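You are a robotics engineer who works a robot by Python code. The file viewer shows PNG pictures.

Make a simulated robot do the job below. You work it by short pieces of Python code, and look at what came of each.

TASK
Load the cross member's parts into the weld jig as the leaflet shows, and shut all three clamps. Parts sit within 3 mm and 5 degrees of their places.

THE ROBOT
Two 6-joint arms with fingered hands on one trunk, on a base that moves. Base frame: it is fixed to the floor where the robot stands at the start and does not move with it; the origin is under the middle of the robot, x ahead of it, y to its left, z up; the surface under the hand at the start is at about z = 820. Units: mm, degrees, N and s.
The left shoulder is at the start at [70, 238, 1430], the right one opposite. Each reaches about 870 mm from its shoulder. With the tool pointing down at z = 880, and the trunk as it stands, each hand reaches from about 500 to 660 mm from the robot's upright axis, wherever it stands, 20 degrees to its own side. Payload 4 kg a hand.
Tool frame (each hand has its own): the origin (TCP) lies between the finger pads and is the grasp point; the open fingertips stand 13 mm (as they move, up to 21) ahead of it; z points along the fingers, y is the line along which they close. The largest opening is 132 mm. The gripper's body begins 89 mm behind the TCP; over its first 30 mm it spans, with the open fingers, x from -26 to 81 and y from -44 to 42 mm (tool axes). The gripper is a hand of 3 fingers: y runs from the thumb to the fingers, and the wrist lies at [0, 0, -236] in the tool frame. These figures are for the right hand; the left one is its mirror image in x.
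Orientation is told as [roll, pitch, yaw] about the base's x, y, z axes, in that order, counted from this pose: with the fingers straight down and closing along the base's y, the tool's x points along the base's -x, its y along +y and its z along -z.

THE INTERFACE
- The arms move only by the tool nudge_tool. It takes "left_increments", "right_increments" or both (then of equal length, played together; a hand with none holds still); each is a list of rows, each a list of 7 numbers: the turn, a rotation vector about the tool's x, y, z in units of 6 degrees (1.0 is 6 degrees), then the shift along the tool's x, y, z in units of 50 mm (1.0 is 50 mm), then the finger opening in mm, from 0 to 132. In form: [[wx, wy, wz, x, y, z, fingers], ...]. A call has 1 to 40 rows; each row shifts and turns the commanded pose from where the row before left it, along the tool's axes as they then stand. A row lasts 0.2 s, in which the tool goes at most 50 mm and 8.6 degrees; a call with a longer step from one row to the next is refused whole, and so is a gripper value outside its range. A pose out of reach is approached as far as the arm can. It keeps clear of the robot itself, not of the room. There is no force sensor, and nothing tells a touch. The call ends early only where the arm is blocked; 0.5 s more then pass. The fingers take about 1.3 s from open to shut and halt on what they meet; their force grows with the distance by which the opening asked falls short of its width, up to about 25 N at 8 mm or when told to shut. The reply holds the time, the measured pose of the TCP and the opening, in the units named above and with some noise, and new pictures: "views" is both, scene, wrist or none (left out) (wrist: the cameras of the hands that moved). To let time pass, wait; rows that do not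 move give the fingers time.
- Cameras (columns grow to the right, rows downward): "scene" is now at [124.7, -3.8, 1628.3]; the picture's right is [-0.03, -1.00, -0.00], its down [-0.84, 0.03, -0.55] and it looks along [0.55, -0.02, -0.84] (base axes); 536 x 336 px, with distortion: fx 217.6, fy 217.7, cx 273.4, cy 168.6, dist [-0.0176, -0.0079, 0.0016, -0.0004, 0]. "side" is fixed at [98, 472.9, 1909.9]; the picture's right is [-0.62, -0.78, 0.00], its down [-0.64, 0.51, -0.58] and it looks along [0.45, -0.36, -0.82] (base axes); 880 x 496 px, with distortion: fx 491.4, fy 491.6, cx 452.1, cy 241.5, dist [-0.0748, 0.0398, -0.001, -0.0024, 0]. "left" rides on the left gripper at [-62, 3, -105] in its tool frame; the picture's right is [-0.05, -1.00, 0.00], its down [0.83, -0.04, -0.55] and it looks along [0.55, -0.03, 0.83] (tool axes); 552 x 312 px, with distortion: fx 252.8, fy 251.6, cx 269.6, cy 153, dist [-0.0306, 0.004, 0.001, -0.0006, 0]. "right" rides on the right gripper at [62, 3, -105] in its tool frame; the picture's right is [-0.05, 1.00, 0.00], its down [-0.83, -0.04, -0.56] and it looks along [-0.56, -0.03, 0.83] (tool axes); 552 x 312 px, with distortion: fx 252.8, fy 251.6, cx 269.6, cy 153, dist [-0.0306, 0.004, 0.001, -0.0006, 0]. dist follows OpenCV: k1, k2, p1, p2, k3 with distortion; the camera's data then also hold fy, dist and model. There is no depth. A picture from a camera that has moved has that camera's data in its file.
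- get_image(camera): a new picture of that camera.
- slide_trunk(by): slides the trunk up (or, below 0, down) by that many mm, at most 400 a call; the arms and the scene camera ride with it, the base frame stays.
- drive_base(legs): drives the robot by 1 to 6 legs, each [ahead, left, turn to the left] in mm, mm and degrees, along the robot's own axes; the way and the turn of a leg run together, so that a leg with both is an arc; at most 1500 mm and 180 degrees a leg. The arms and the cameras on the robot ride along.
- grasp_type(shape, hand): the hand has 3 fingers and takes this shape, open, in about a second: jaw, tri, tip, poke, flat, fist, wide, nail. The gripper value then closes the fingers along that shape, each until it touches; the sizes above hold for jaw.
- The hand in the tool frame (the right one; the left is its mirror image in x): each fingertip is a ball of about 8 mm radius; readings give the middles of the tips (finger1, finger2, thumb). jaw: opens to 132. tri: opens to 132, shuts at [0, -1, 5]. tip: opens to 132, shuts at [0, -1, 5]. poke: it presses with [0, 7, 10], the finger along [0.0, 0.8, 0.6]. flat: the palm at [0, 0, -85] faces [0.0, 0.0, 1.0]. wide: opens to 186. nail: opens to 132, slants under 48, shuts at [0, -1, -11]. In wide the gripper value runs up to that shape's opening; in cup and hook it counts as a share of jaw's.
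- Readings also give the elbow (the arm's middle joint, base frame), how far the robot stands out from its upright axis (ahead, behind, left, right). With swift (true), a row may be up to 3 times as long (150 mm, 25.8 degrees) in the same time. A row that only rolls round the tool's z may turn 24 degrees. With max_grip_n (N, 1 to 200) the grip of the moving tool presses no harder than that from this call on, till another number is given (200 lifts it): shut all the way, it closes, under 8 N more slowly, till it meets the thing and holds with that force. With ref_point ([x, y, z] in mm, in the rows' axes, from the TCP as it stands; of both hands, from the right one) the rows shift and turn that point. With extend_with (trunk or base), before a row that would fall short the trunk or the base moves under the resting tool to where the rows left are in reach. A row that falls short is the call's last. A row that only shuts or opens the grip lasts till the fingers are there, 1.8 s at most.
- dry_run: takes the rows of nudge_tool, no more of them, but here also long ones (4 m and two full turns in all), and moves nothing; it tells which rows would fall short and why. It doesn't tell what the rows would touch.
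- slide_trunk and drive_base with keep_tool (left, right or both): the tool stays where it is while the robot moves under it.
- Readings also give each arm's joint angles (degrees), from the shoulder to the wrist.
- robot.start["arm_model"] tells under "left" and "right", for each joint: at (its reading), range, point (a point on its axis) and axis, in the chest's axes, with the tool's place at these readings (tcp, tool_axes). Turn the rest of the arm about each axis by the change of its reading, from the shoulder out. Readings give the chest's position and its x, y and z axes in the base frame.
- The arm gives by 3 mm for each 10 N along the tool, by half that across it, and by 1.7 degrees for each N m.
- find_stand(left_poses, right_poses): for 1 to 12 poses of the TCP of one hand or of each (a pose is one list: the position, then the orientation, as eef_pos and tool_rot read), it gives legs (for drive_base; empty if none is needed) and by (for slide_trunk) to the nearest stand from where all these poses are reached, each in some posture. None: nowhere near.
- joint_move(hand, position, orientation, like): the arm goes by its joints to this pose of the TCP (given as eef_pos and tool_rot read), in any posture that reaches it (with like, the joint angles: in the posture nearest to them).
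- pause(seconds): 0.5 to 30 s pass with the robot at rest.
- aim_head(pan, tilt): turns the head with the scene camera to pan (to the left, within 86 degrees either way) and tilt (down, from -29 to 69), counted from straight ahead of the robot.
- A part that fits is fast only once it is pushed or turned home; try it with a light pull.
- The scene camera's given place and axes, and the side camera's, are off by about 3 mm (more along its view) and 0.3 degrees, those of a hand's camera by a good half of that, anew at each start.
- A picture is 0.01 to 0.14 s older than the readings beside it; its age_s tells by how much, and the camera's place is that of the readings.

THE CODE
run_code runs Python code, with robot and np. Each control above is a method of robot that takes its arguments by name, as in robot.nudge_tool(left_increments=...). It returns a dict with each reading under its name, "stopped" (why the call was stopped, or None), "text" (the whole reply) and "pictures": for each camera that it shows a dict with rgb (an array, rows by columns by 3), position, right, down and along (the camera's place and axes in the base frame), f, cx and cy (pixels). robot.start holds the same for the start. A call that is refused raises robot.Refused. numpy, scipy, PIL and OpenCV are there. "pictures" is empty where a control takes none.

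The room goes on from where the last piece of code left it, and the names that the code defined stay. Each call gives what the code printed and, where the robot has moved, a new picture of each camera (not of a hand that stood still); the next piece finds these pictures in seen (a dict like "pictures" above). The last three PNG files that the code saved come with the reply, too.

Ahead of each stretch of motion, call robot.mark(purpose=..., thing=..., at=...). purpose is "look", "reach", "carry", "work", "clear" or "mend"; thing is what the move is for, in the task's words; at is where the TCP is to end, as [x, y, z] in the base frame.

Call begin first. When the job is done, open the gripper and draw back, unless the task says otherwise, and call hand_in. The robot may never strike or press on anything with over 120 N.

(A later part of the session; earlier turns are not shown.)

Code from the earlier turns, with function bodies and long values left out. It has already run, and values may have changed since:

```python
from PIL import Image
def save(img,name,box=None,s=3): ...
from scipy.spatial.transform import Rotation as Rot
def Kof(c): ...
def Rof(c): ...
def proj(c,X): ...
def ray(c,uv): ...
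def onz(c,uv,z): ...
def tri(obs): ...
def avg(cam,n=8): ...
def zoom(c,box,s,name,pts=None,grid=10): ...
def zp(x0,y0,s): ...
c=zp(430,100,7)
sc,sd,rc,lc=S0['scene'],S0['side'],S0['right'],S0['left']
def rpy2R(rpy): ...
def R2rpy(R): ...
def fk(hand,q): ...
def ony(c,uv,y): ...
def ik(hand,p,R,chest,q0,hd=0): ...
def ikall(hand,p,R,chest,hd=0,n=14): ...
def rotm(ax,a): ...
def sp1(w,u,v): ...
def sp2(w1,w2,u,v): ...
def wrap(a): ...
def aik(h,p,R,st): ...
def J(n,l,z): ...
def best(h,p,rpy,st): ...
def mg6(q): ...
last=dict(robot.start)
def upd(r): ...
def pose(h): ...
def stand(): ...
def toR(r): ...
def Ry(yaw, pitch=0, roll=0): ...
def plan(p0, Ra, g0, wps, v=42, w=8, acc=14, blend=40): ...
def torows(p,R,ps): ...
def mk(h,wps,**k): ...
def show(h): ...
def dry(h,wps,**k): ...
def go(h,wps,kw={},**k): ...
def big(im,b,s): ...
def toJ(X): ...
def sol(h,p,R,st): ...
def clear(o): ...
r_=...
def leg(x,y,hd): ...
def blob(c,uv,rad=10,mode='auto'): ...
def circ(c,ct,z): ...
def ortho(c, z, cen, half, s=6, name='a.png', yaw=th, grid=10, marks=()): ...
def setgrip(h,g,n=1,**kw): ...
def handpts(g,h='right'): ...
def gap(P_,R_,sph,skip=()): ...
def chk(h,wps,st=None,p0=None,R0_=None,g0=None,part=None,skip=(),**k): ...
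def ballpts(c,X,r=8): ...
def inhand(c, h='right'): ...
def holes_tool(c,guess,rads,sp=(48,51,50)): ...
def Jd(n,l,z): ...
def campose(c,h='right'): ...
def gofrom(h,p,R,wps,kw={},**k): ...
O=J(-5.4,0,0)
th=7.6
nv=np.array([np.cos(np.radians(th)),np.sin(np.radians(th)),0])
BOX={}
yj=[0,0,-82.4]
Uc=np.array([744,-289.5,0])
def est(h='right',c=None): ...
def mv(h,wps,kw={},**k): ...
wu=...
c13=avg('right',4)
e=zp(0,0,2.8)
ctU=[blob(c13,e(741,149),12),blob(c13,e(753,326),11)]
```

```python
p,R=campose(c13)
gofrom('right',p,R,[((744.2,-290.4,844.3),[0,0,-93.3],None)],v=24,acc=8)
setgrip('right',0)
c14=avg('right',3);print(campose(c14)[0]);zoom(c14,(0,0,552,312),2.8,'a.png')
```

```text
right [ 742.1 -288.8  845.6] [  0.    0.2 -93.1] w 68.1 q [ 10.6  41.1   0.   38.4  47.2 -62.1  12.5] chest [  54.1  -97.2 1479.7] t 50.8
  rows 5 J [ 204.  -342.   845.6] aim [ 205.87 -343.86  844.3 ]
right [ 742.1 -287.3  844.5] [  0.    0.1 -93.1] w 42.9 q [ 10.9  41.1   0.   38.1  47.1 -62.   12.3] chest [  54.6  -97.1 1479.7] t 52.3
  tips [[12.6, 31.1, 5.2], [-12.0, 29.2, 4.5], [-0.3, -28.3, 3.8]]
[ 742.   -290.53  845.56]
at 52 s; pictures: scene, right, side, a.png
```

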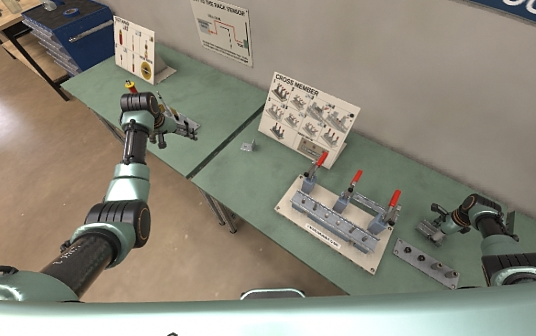

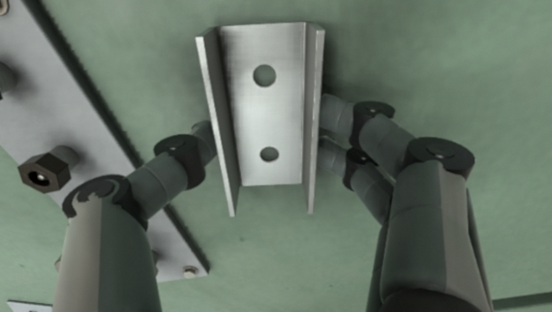

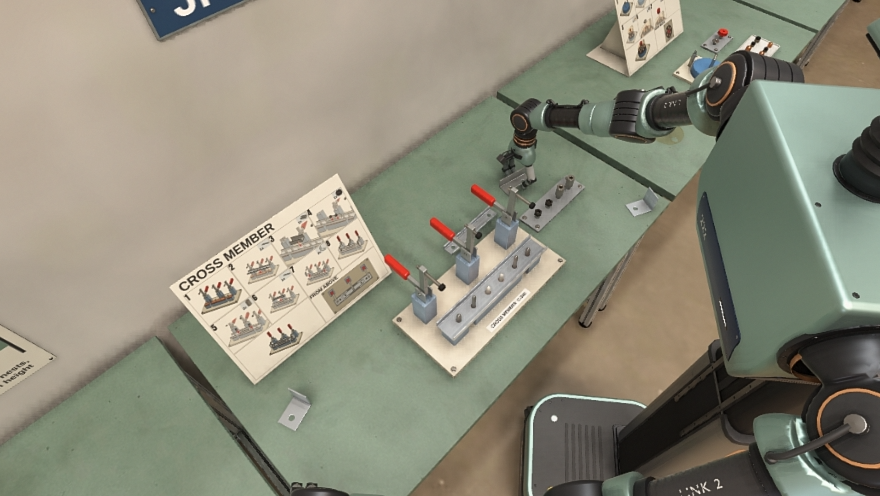

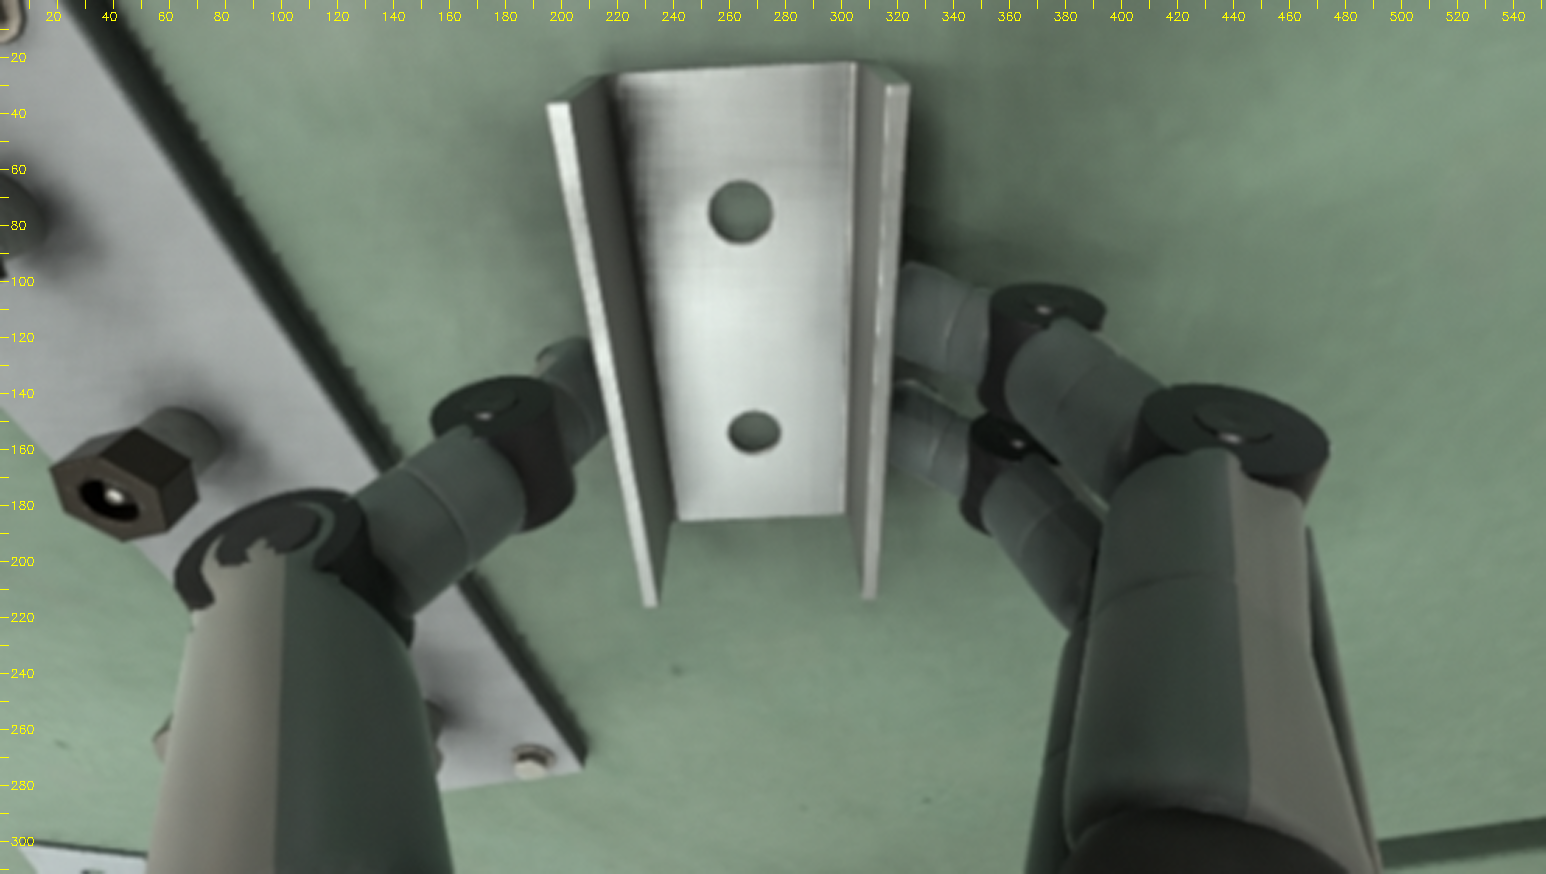

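```python
pxU,HU=holes_tool(c14,[e(741,212),e(754,432)],(16,13),sp=(48,));print(pxU,HU)
robot.mark(purpose='carry',thing='short U reinforcement',at=[float(v) for v in J(0,0,919)])
Up=np.array([(x,y,z,0) for x in np.linspace(-48,48,17) for y in(-24,-12,0,12,24) for z in(25,10,-3)],float)
p,R=est('right',c14)
wu=[(p+[0,0,55],None,None,16),(J(40,-300,945),yj,None),(J(-56,-200,966),None,None),(J(-52,-10,962),None,None),(J(0.8,0,948.5),None,None,14)]
chk('right',wu,part=Up,g0=44,blend=45,v=32,acc=6)
```

```text
[[263.99  75.35]
 [268.96 154.12]] [[ 24.31  -1.84  21.93]
 [-23.69  -1.9   21.93]]
[ 204. -341.  851.] (29, 209) (97, 'handle2') (143, 'post2')
[ 204. -341.  864.] (34, 216) (97, 'handle2') (143, 'post2')
[ 204. -341.  879.] (40, 224) (98, 'handle2') (139, 'handle2')
[ 199. -341.  894.] (46, 231) (99, 'handle2') (134, 'handle2')
[ 186. -337.  905.] (46, 230) (98, 'handle2') (128, 'handle2')
[ 164. -332.  911.] (47, 220) (94, 'handle2') (117, 'post2')
[ 137. -325.  918.] (47, 210) (91, 'handle2') (105, 'post2')
[ 108. -317.  926.] (38, 203) (76, 'pad2') (98, 'post2')
[  79. -310.  934.] (30, 200) (67, 'pad2') (91, 'post2')
[  51. -299.  942.] (24, 199) (56, 'pad2') (81, 'post2')
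[  25. -282.  948.] (20, 197) (40, 'pad2') (66, 'chan')
[   3. -261.  953.] (21, 189) (24, 'pad2') (48, 'chan')
[ -19. -239.  958.] (23, 186) (27, 'pad2') (33, 'chan')
[ -38. -216.  962.] (21, 186) (37, 'pad2') (30, 'chan')
[ -51. -187.  965.] (19, 186) (23, 'pad2') (32, 'pin-125')
[ -55. -157.  965.] (19, 184) (22, 'pad2') (33, 'chan')
[ -54. -126.  964.] (18, 185) (22, 'pad2') (25, 'pin-75')
[-54. -94. 964.] (15, 191) (19, 'pin-75') (25, 'pin-75')
[-53. -64. 963.] (13, 201) (18, 'pin-75') (24, 'pin-75')
[-53. -40. 963.] (13, 202) (23, 'pin-75') (24, 'pin-75')
[-50. -21. 962.] (13, 196) (33, 'pin-24') (21, 'pin-75')
[-41. -10. 959.] (13, 188) (28, 'pin-24') (17, 'pin-75')
[-29.  -6. 956.] (14, 179) (24, 'pin-24') (12, 'pin-24')
[-16.  -3. 953.] (14, 170) (19, 'pad1') (9, 'pin-24')
[ -5.  -1. 950.] (15, 163) (11, 'pad1') (6, 'pin-24')
[  1.   0. 948.] (15, 159) (6, 'pad1') (4, 'pin24')
at 52 s; pictures: none, as the robot has not moved
```

```python
wu=[(p+[0,0,55],None,None,16),(J(40,-300,945),[0,0,-82.2],None),(J(-56,-200,966),None,None),(J(-52,-10,962),None,None),(J(1.5,-.3,948.5),None,None,14)]
gofrom('right',p,R,wu,blend=45,v=32,acc=6)
c15=avg('right',4);print(toJ(campose(c15)[0]),R2rpy(campose(c15)[1]))
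PT=np.array([J(0,l_,z) for l_,z in((125,919),(75,940),(24,919),(-24,919),(-75,940),(-125,919))])
zoom(c15,(180,0,380,312),4.5,'a.png',pts=proj(c15,PT))
```

```text
right [498.6  23.4 950.9] [ -0.1   0.3 -82.3] w 42.1 q [  -3.    -1.6    0.   103.8   -1.4 -100.6   37. ] chest [  52.9  -94.8 1479.7] t 58.0
  rows 26 J [  3.93  -0.33 950.9 ] aim [  1.5  -0.3 948.5]
[  2.97  -0.65 950.36] [ -0.04   0.23 -82.32]
at 58 s; pictures: scene, right, side, a.png
```

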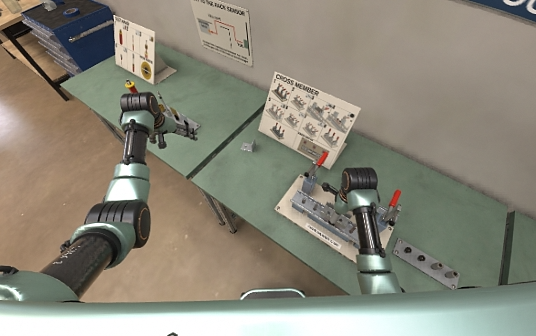

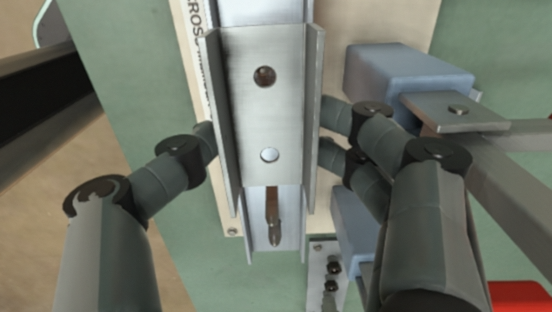

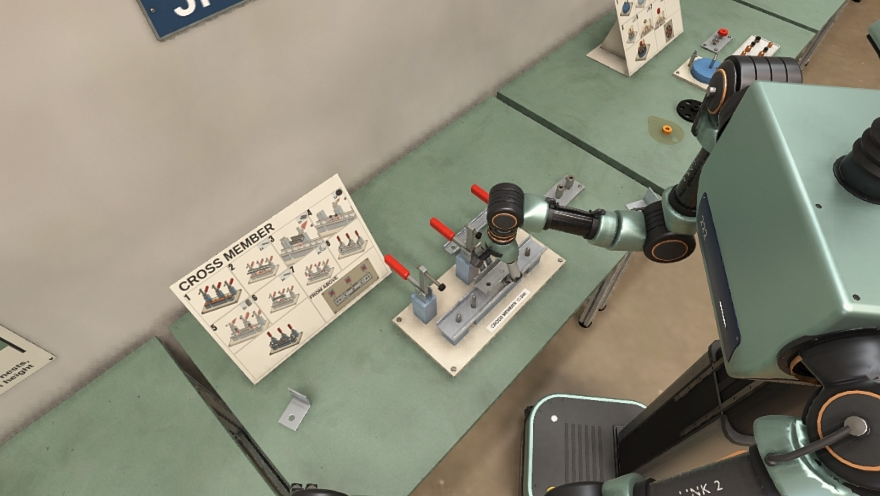

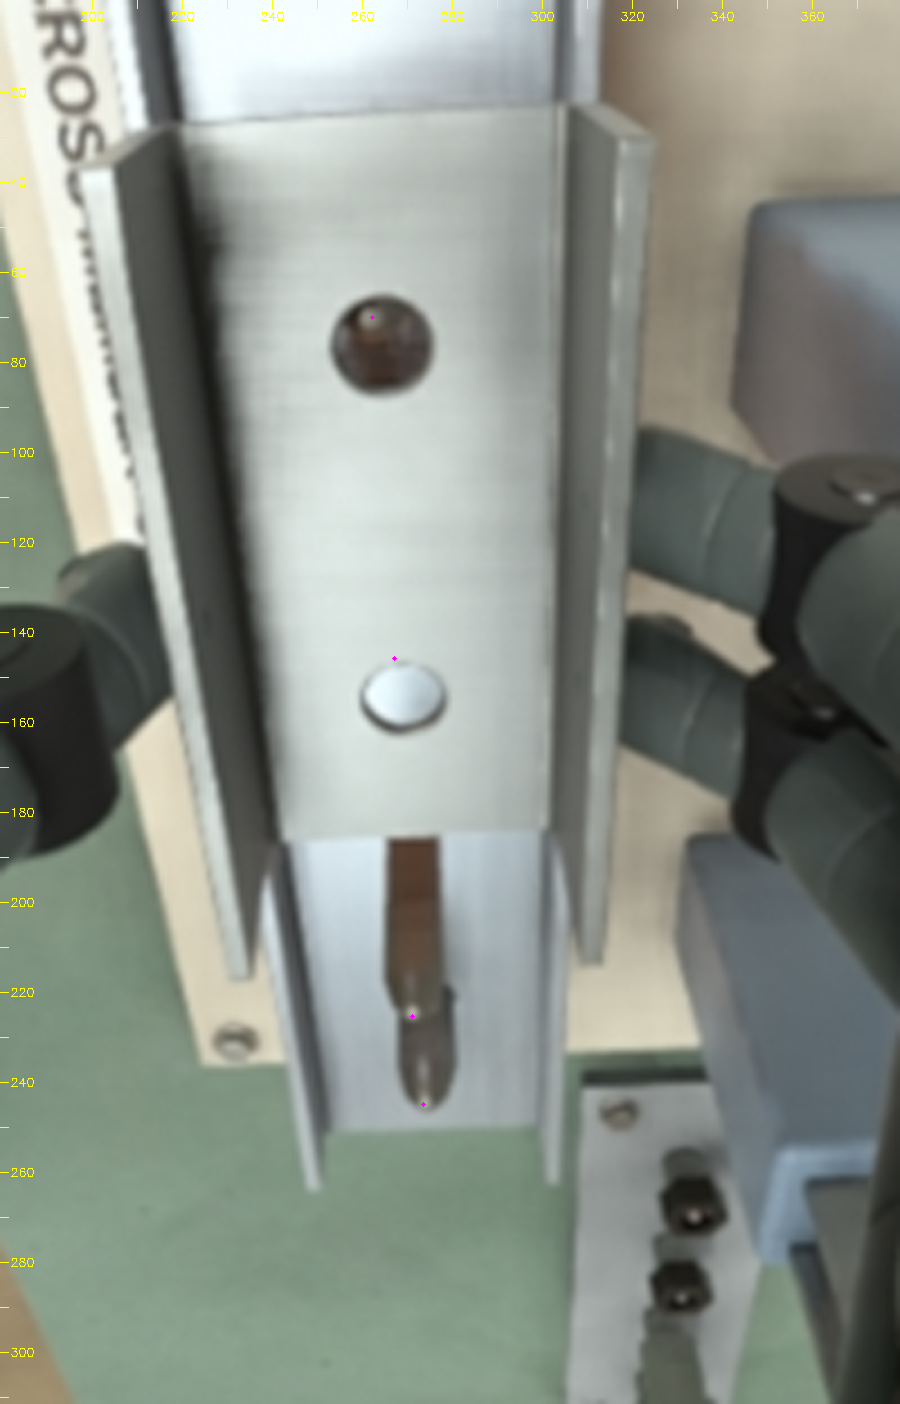

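```python
p,R=campose(c15)
gofrom('right',p,R,[(J(1.7,-.3,946),None,None,4),(J(1.7,-.3,934),None,None,5),(J(1.7,-.3,919),None,None,6)],acc=4,blend=1.5)
c16=avg('right',4);print(toJ(campose(c16)[0]),R2rpy(campose(c16)[1]))
zoom(c16,(180,0,380,312),4.5,'a.png',pts=proj(c16,PT))
```

```text
right [496.1  24.4 920.3] [  0.2   0.2 -82.2] w 42.1 q [ -3.3  -1.9   0.   98.6  -1.9 -94.9  37.1] chest [  52.4  -95.5 1480.2] t 59.9
  rows 7 J [  1.59   0.99 920.3 ] aim [  1.7  -0.3 919. ]
[  1.73   1.99 920.89] [  0.19   0.28 -82.4 ]
at 60 s; pictures: scene, right, side, a.png
```

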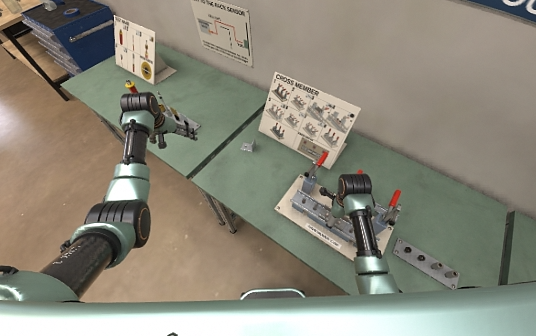

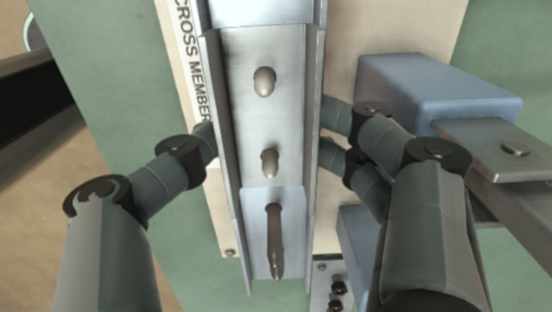

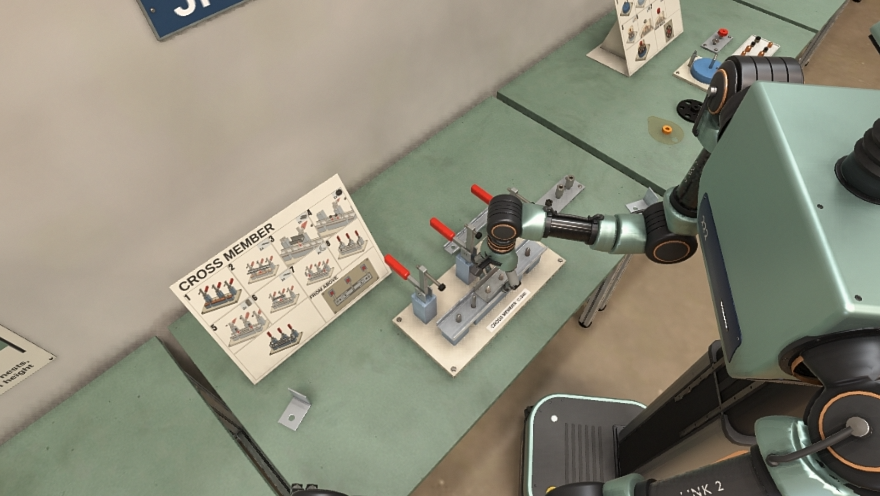

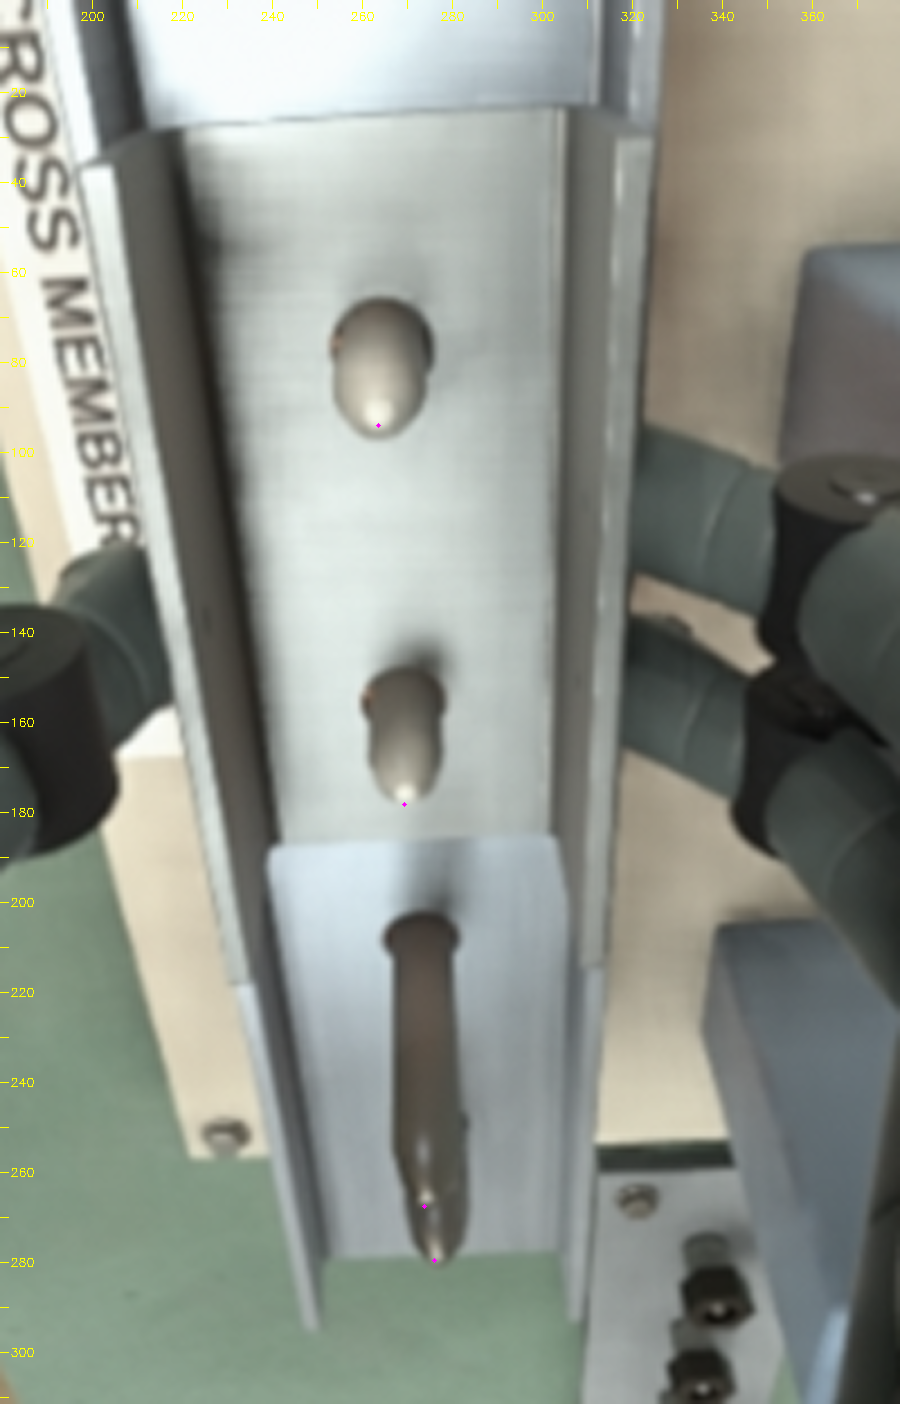

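```python
robot.mark(purpose='clear',thing='short U reinforcement',at=[float(v) for v in J(-40,-20,965)])
setgrip('right',64)
c17=avg('right',4);print(toJ(campose(c17)[0]),R2rpy(campose(c17)[1]))
i1=zoom(c16,(190,0,340,240),4.5,'a.png');i2=zoom(c17,(190,0,340,240),4.5,'a.png');Image.fromarray(np.hstack([i1,i2])).save('a.png')
zoom(c14,(5,135,95,205),12,'b.png',grid=5)
f=zp(15,30,10)
n1=[f(105,188),f(255,148),f(445,268),f(467,437),f(330,492),f(148,365)];n2=[f(642,918),f(780,885),f(927,975),f(937,1107),f(812,1143),f(665,1047)]
for z in(840,843,846):
  for nn in(n1,n2):
    X=onz(c13,nn,z);cc=X.mean(0);print(z,cc,np.linalg.norm(X-cc,axis=1),np.degrees(np.arctan2((X-cc)[:,1],(X-cc)[:,0])).round())
```

```text
right [495.5  23.4 917.9] [ -0.1   0.3 -82.3] w 64.7 q [ -3.3  -1.6   0.   98.1  -1.3 -94.6  37.1] chest [  53.3  -96.7 1479.7] t 61.6
  tips [[11.9, 41.5, 4.7], [-11.6, 40.0, 4.8], [-0.3, -40.6, 4.3]]
[  2.4   -0.26 916.25] [  0.01   0.23 -82.41]
840 [ 605.08 -250.26  840.  ] [11.56 10.73 11.84 11.13 11.6  11.4 ] [ 128.   69.    8.  -50. -111. -173.]
840 [ 612.45 -302.59  840.  ] [11.6  11.17 11.77 11.38 11.73 11.41] [ 129.   67.   10.  -52. -112. -173.]
843 [ 607.78 -249.85  843.  ] [11.34 10.53 11.63 10.92 11.39 11.19] [ 128.   69.    8.  -50. -111. -173.]
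843 [ 615.02 -301.22  843.  ] [11.39 10.97 11.56 11.18 11.52 11.2 ] [ 129.   67.   10.  -52. -112. -173.]
846 [ 610.49 -249.44  846.  ] [11.13 10.33 11.41 10.72 11.18 10.98] [ 128.   69.    8.  -50. -111. -173.]
846 [ 617.6  -299.85  846.  ] [11.18 10.77 11.34 10.97 11.3  11.  ] [ 129.   67.   10.  -52. -112. -173.]
at 62 s; pictures: scene, right, side, a.png, b.png
```

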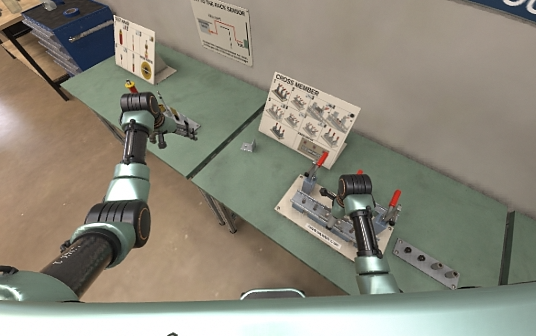

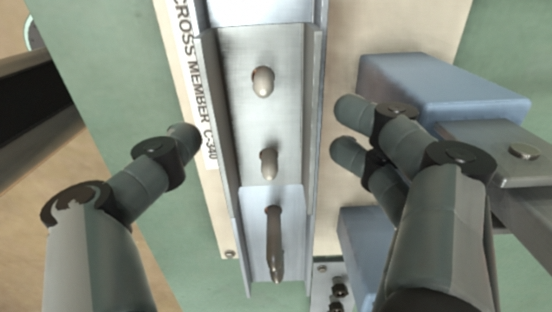

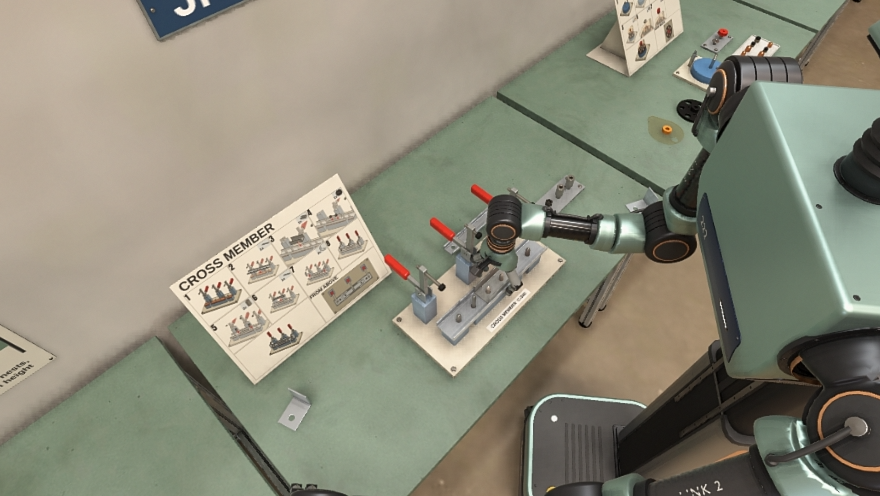

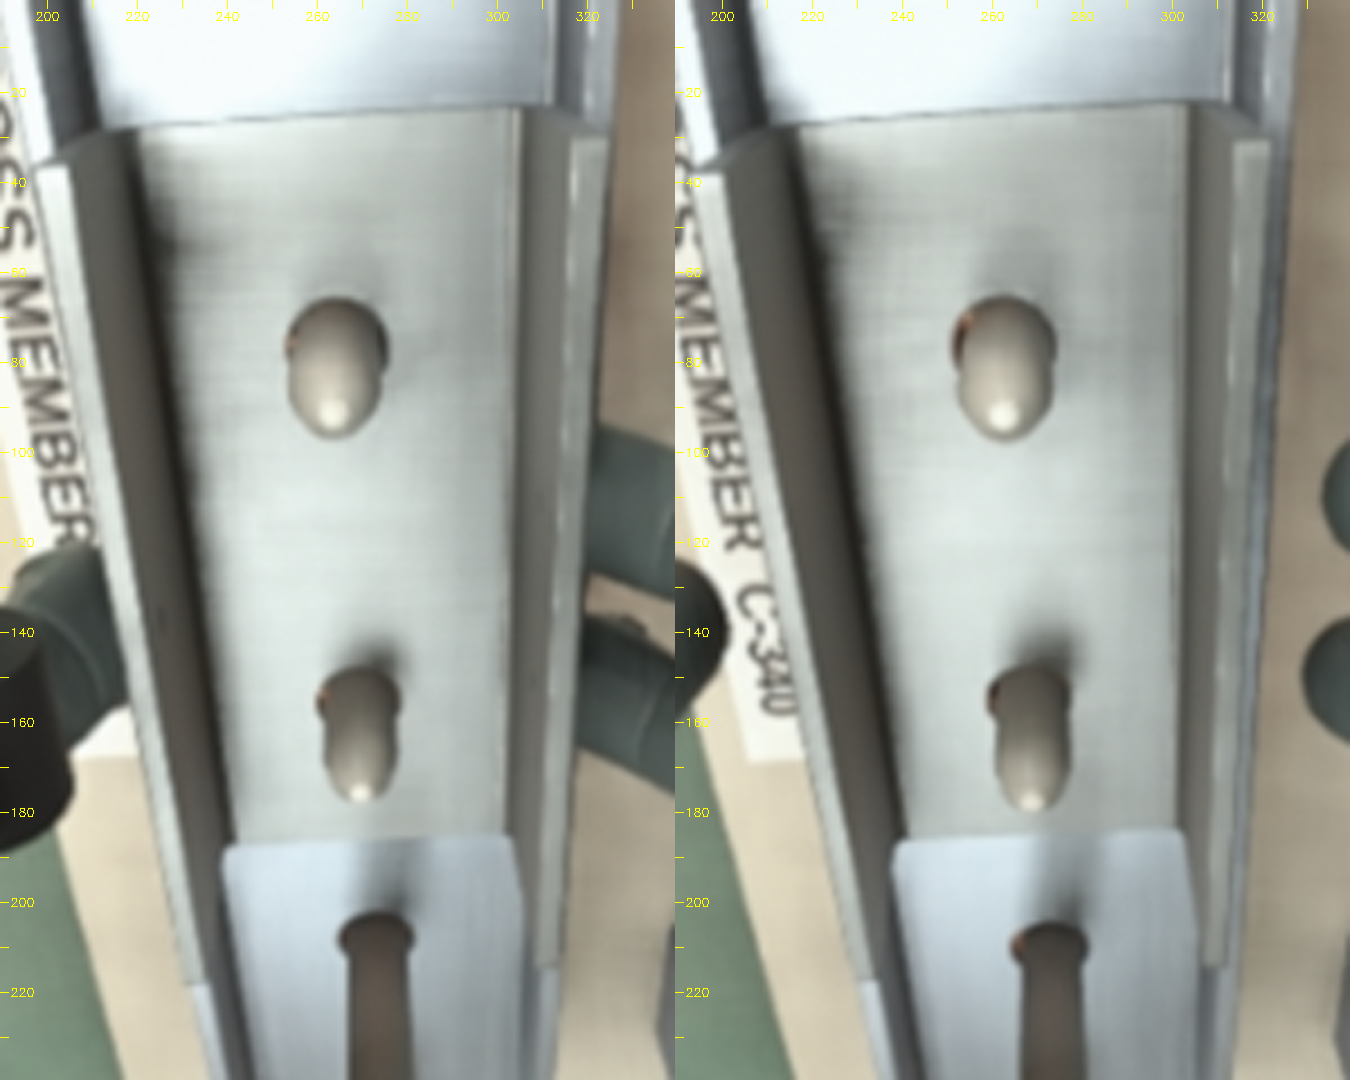

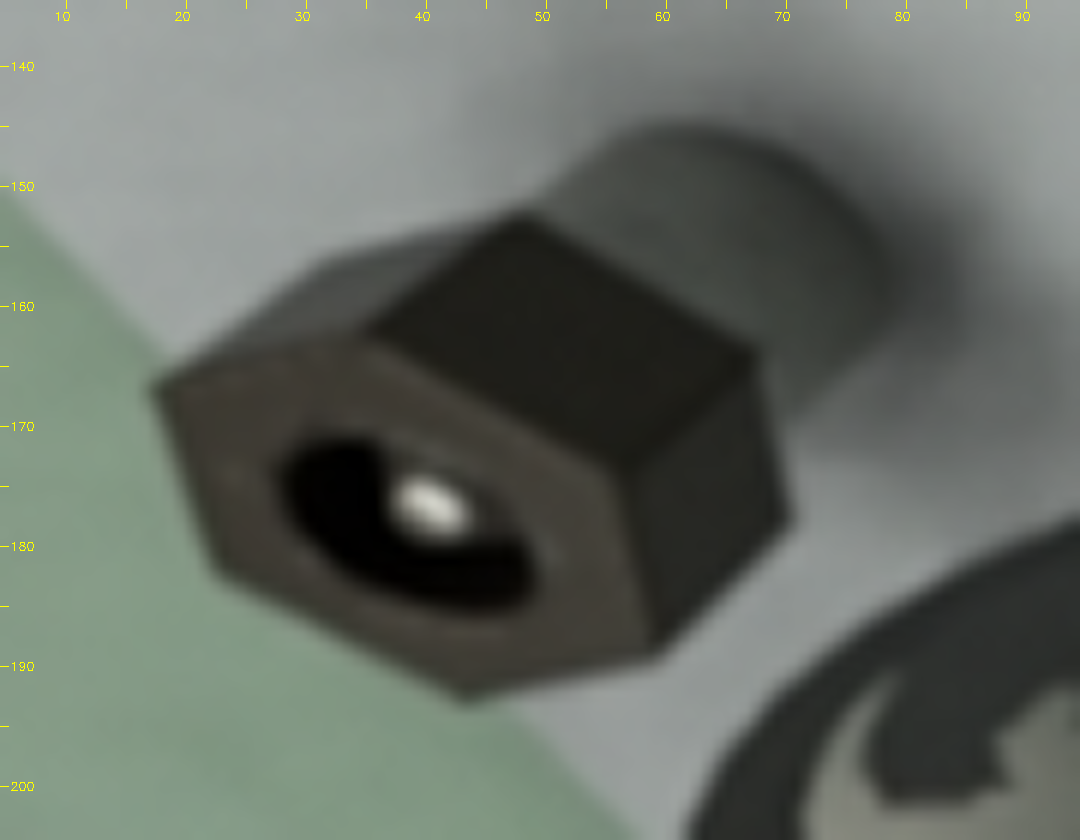

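```python
g=zp(5,135,12)
n2b=[g(150,387),g(358,337),g(622,465),g(657,660),g(465,706),g(215,575)]
Xs=np.array([tri([(c13,a_),(c14,b_)])[0] for a_,b_ in zip(n2,n2b)]);print(Xs,Xs.mean(0))
print('bottom',tri([(c13,f(855,826)),(c14,g(523,210))]),tri([(c13,f(997,922)),(c14,g(758,352))]),tri([(c13,f(1003,1040)),(c14,g(795,520))]))
h_=zp(125,190,12)
print('sleeve2 top',tri([(c13,h_(337,642)),(sd,c(987,544)),(rc,r_ if False else zp(140,50,3.5)(430,485))]))
for z in(866,869,872): print(z,onz(c13,[h_(337,642),h_(182,615),h_(497,665)],z).ravel())
print('nut1',tri([(c13,np.mean(n1,0)),(sd,c(756,790)),(rc,zp(140,50,3.5)(687,416))]))
print('nut2',tri([(c13,np.mean(n2,0)),(sd,c(831,720)),(rc,zp(140,50,3.5)(600,429))]))
k_=zp(180,0,4.5);print(onz(c15,[k_(693,1215),k_(682,1298)],846))
```

```text
[[ 618.57 -287.39  854.94]
 [ 629.09 -286.07  855.01]
 [ 634.58 -294.28  853.59]
 [ 631.3  -303.74  854.76]
 [ 620.9  -305.53  854.64]
 [ 615.17 -296.78  855.24]] [ 624.93 -295.63  854.7 ]
bottom (array([ 628.61, -286.22,  845.4 ]), [array([-0.4, -0.4]), array([0.6, 0.5])]) (array([ 635.52, -294.13,  846.02]), [array([-0.5, -0.5]), array([0.8, 0.6])]) (array([ 630.93, -303.81,  845.08]), [array([-0.4, -0.3]), array([0.6, 0.4])])
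sleeve2 top (array([ 636.36, -395.37,  870.41]), [array([ 2. , -1.8]), array([ 1.2, -0.2]), array([1.1, 0.5])])
866 [ 629.76 -403.19  866.    619.61 -398.99  866.    640.57 -407.03  866.  ]
869 [ 632.44 -399.37  869.    622.51 -395.27  869.    643.02 -403.13  869.  ]
872 [ 635.13 -395.55  872.    625.41 -391.54  872.    645.46 -399.23  872.  ]
nut1 (array([ 614.19, -247.34,  845.55]), [array([ 4.1, -4.1]), array([ 1.7, -0.2]), array([1. , 0.7])])
nut2 (array([ 621.28, -296.87,  845.68]), [array([ 3.1, -4.2]), array([ 1.7, -0.3]), array([1. , 0.8])])
[[ 612.97 -249.37  846.  ]
 [ 620.73 -299.85  846.  ]]
at 62 s; pictures: none, as the robot has not moved
```

```python
import inspect
_plan=plan
def plan(p0,Ra,g0,wps,**k):
    out=_plan(p0,Ra,0.,[(w[0],w[1],float(i+1),*w[3:]) for i,w in enumerate(wps)],**k);Gs=[g0]
    for w in wps: Gs.append(Gs[-1] if w[2] is None else w[2])
    return [(p,R,float(Gs[min(len(wps),int(np.ceil(u-1e-9)))])) for p,R,u in out]
BOX['U']=((-24,24),(-48,48),(893,921))
N1=np.array([613,-249,0.]);N2=np.array([620.5,-299,0.]);print(toJ(N1),toJ(N2))
wn=[(J(0,0,948),None,None,22),(J(-50,-25,966),None,None),(J(-50,-195,964),[0,0,-70],32),(J(40,-310,925),[0,0,-52],None),(N2+[0,0,878],None,None,24)]
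chk('right',wn,blend=45,acc=10)
```

```text
[  81.3  -285.47    0.  ] [  82.12 -336.02    0.  ]
[  1.   0. 926.] (19, 139) (7, 'U') 
[ -2.  -1. 944.] (16, 156) (8, 'pad1') 
[-20. -10. 955.] (14, 175) (20, 'pad1') 
[-45. -31. 964.] (13, 197) (29, 'pin-75') 
[-50. -70. 965.] (13, 199) (21, 'pin-75') 
[ -50. -110.  965.] (17, 186) (26, 'pin-75') 
[ -50. -151.  965.] (20, 181) (19, 'pad2') 
[ -44. -190.  962.] (21, 181) (20, 'pad2') 
[ -26. -225.  954.] (24, 178) (35, 'pad2') 
[  -2. -256.  943.] (24, 179) (40, 'pad2') 
[  20. -285.  933.] (23, 188) (53, 'pad2') 
[  38. -305.  923.] (25, 195) (71, 'pad2') 
[  53. -318.  910.] (28, 195) (83, 'pad2') 
[  67. -327.  895.] (33, 194) (94, 'pad2') 
[  77. -333.  883.] (37, 195) (102, 'cheek2') 
[  82. -336.  878.] (39, 196) (102, 'cheek2')
at 62 s; pictures: none, as the robot has not moved
```

```python
robot.mark(purpose='reach',thing='weld nut',at=[620.5,-299,846])
mv('right',wn,blend=45,acc=10)
print(last['right_fingertips'])
c18=avg('right',4);print(campose(c18)[0],R2rpy(campose(c18)[1]));zoom(c18,(130,0,430,260),5,'a.png',pts=proj(c18,[N2+[0,0,846],N1+[0,0,846],(628,-348,871),(635.5,-397.5,871)]))
```

```text
right [ 619.9 -299.6  879.9] [ -0.3  -0.4 -52. ] w 31.0 q [-28.8  53.3   0.   84.8  55.2 -58.4   2.3] chest [  53.2  -98.5 1478.9] t 65.9
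  rows 16 J [  81.45 -336.54  879.9 ] aim [  82.12 -336.02  878.  ]
[[11.7, 23.8, 5.0], [-12.1, 23.9, 5.0], [0.1, -24.5, 3.9]]
[ 621.19 -299.53  879.77] [ -0.21  -0.42 -51.98]
at 66 s; pictures: scene, right, side, a.png
```

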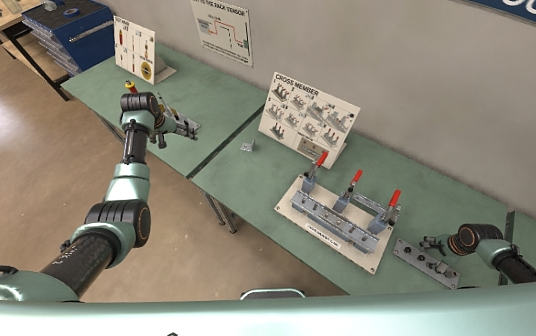

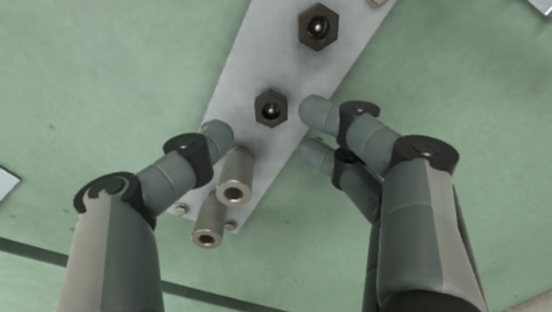

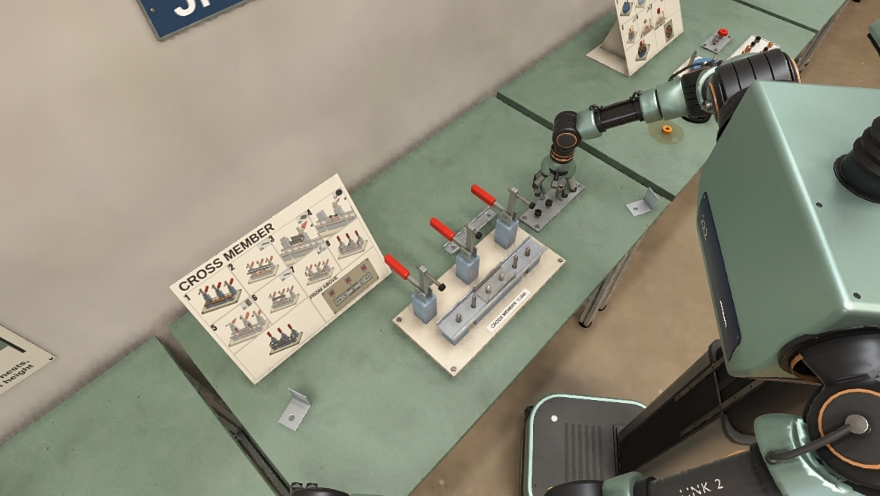

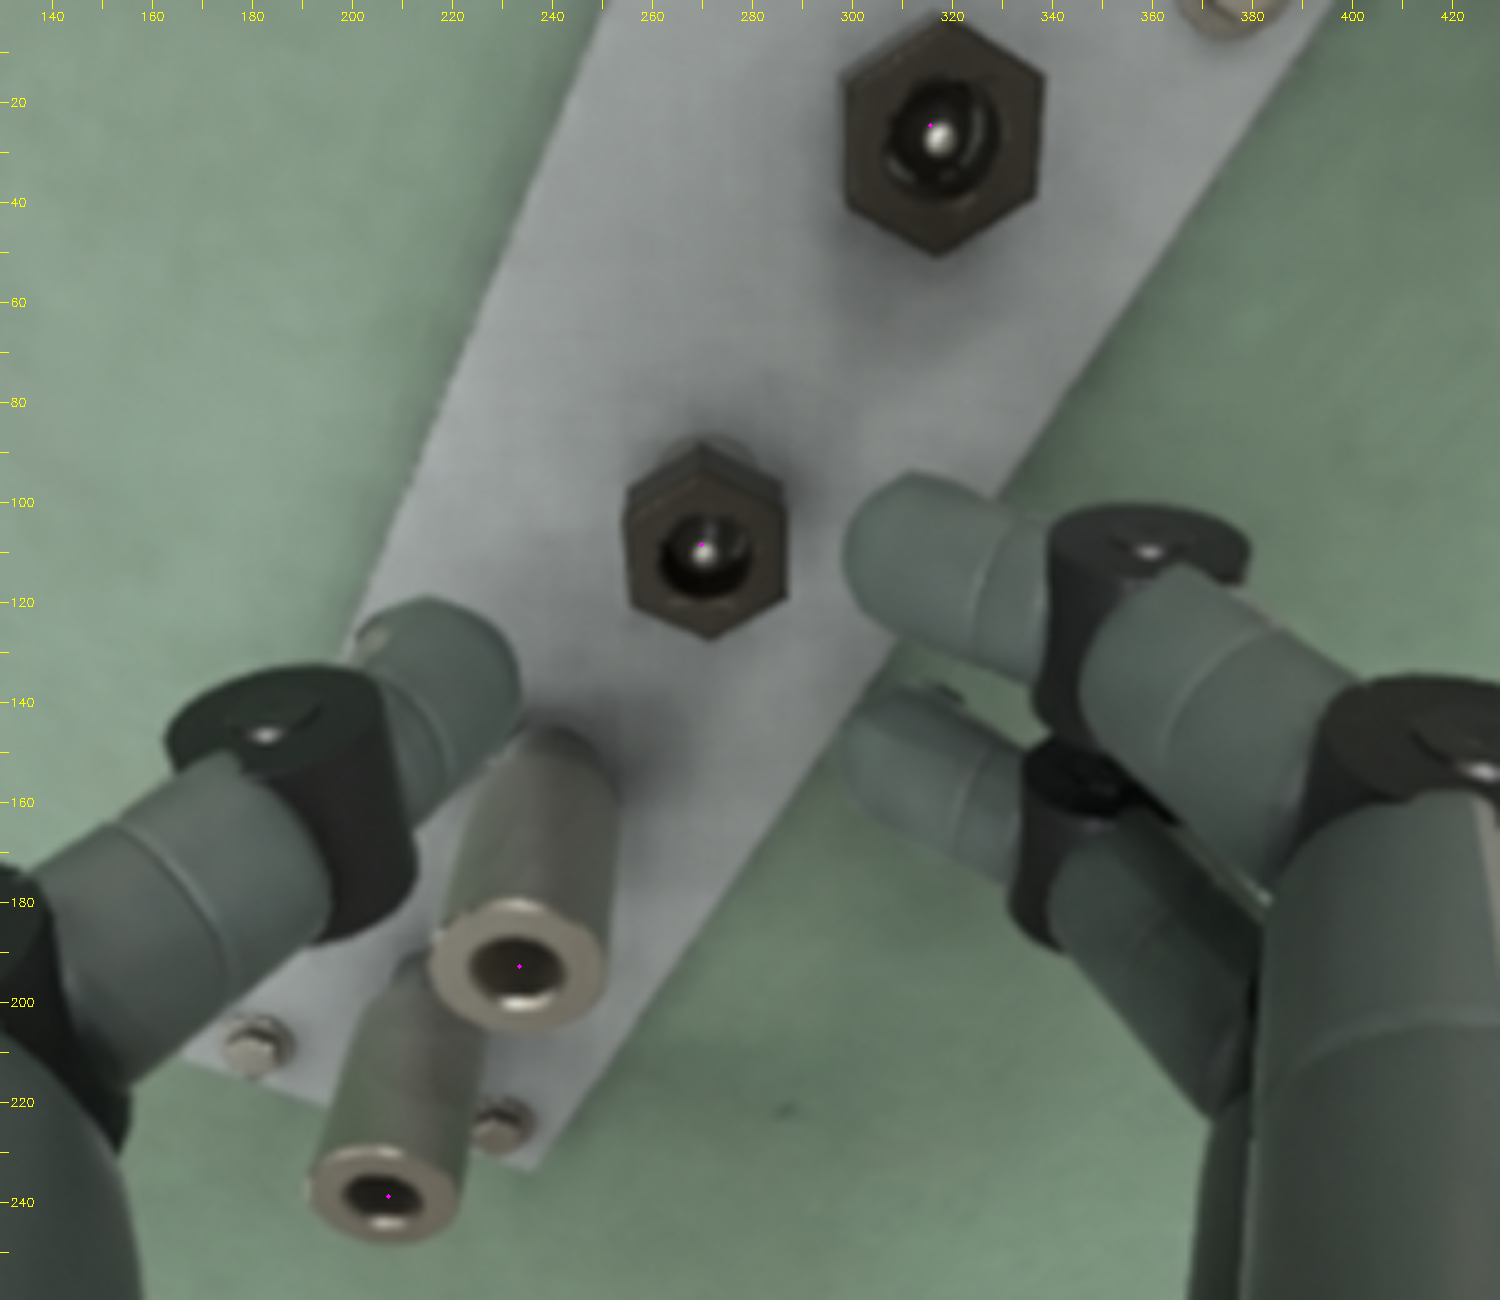

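```python
g=zp(130,0,5)
m1=[g(946,17),g(1046,75),g(1037,197),g(937,258),g(845,208),g(847,83)];m2=[g(704,468),g(787,510),g(789,597),g(710,640),g(630,605),g(622,520)]
for z in(843,845,847,849):
    A=onz(c18,m1,z);B=onz(c18,m2,z);A2=onz(c13,n1,z).mean(0);B2=onz(c13,n2,z).mean(0)
    print(z,A.mean(0),B.mean(0),np.linalg.norm(A.mean(0)-B.mean(0)).round(2),np.linalg.norm(B-B.mean(0),axis=1).mean().round(2),A2-A.mean(0),B2-B.mean(0))
B=onz(c18,m2,846);print(np.degrees(np.arctan2((B-B.mean(0))[:,1],(B-B.mean(0))[:,0])))
for z in(869,871,873): 
    A=onz(c18,[g(518,967),g(384,1195)],z);print(z,A.ravel(),np.linalg.norm(A[0]-A[1]),np.linalg.norm(np.diff(onz(c18,[g(428,965),g(607,967)],z),axis=0)),np.linalg.norm(np.diff(onz(c18,[g(469,968),g(567,968)],z),axis=0)))
```

```text
843 [ 615.67 -249.46  843.  ] [ 622.83 -301.21  843.  ] 52.24 11.41 [-7.88 -0.39  0.  ] [-7.81 -0.01  0.  ]
845 [ 615.24 -249.44  845.  ] [ 622.3  -300.45  845.  ] 51.5 11.25 [-5.65 -0.14  0.  ] [-5.56  0.15  0.  ]
847 [ 614.81 -249.42  847.  ] [ 621.76 -299.7   847.  ] 50.76 11.09 [-3.41  0.12  0.  ] [-3.31  0.31  0.  ]
849 [ 614.37 -249.4   849.  ] [ 621.23 -298.95  849.  ] 50.02 10.93 [-1.18  0.37  0.  ] [-1.06  0.47  0.  ]
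[ 126.94   68.72    8.    -52.81 -111.28 -171.12]
869 [ 628.66 -350.01  869.    635.65 -400.16  869.  ] 50.632660079267424 22.173779072525853 12.167919818974447
871 [ 627.91 -348.24  871.    634.77 -397.52  871.  ] 49.7543832348742 21.78915150838839 11.956854427491889
873 [ 627.16 -346.47  873.    633.9  -394.88  873.  ] 48.87610639048096 21.404523944250766 11.745789036009178
at 66 s; pictures: none, as the robot has not moved
```

```python
p,R=campose(c18)
gofrom('right',p,R,[((620.4,-299.6,850),[0,0,-52],None)],v=16,acc=6)
c_=avg('right',2);print(campose(c_)[0])
B=onz(c_,[(270,140)],849)
zoom(c_,(200,80,360,200),7,'a.png',pts=proj(c_,onz(c18,m2,849)))
```

```text
right [ 619.5 -300.   850.7] [  0.1   0.2 -51.8] w 31.0 q [-24.1  47.4   0.   78.   52.5 -58.1  -3.6] chest [  53.1  -98.5 1478.9] t 67.1
  rows 4 J [  81.   -336.88  850.7 ] aim [  81.94 -336.61  850.  ]
[ 620.45 -299.2   849.75]
at 67 s; pictures: scene, right, side, a.png
```

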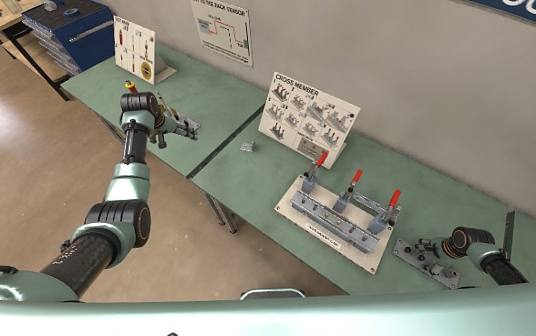

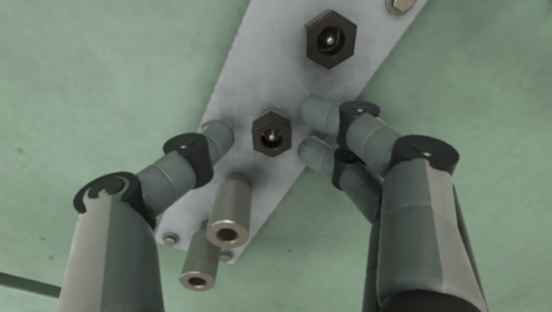

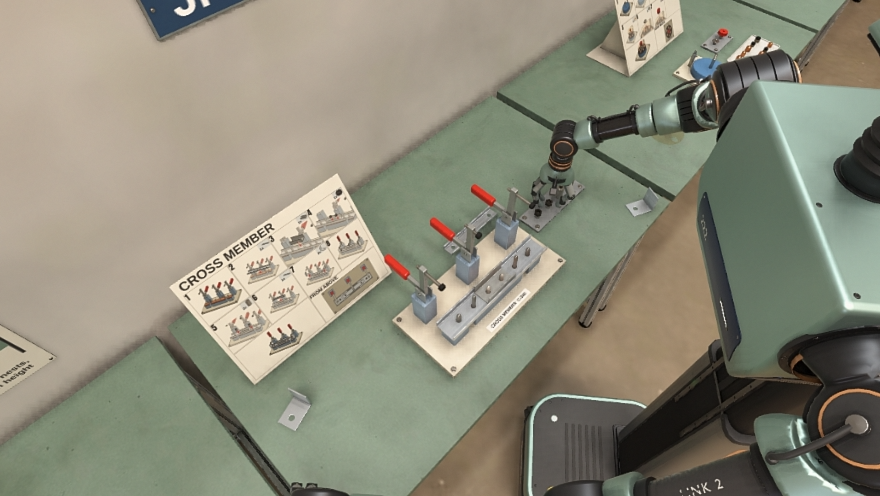

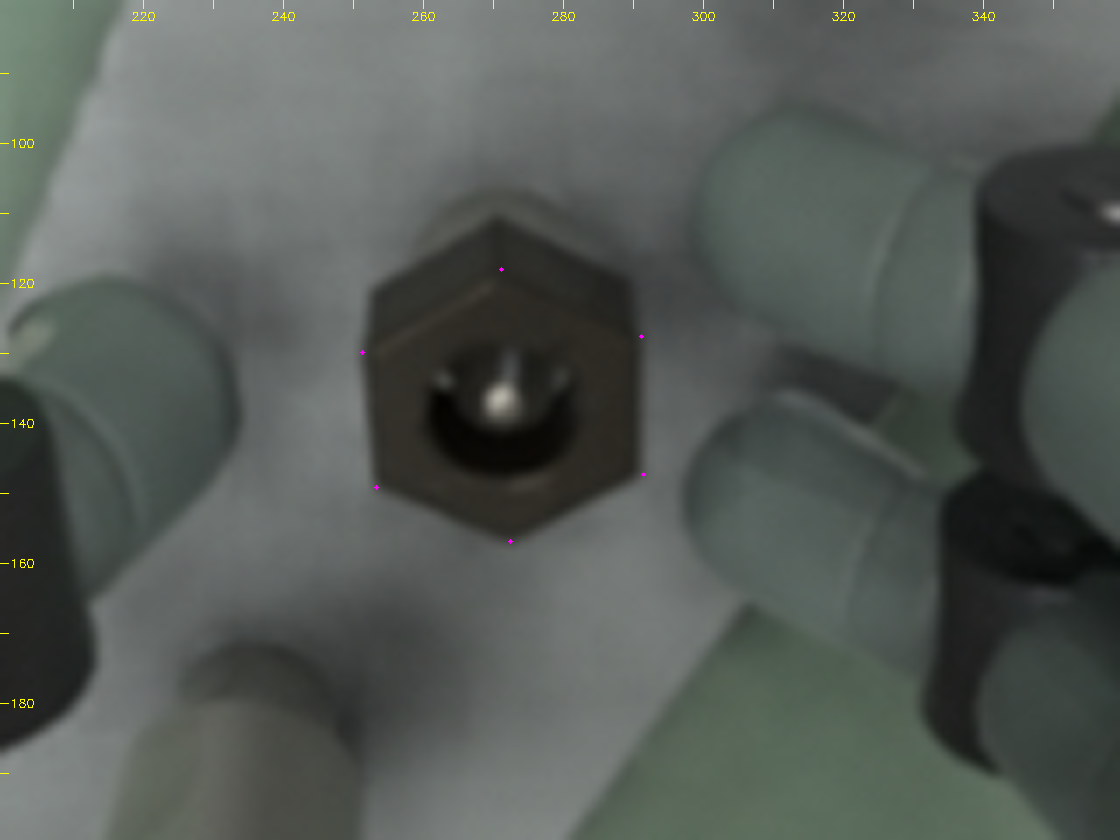

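```python
setgrip('right',0,max_grip_n=10)
c19=avg('right',3);print(campose(c19)[0])
zoom(c19,(200,80,360,200),7,'a.png')
```

```text
right [ 619.6 -300.   850.9] [  0.1   0.2 -51.8] w 12.4 q [-24.1  47.5   0.   78.1  52.5 -58.1  -3.5] chest [  53.1  -98.5 1478.9] t 68.4
  tips [[12.2, 14.4, 5.2], [-12.0, 14.2, 4.6], [-0.7, -14.2, 4.2]]
[ 620.5  -299.21  849.97]
at 68 s; pictures: scene, right, side, a.png
```

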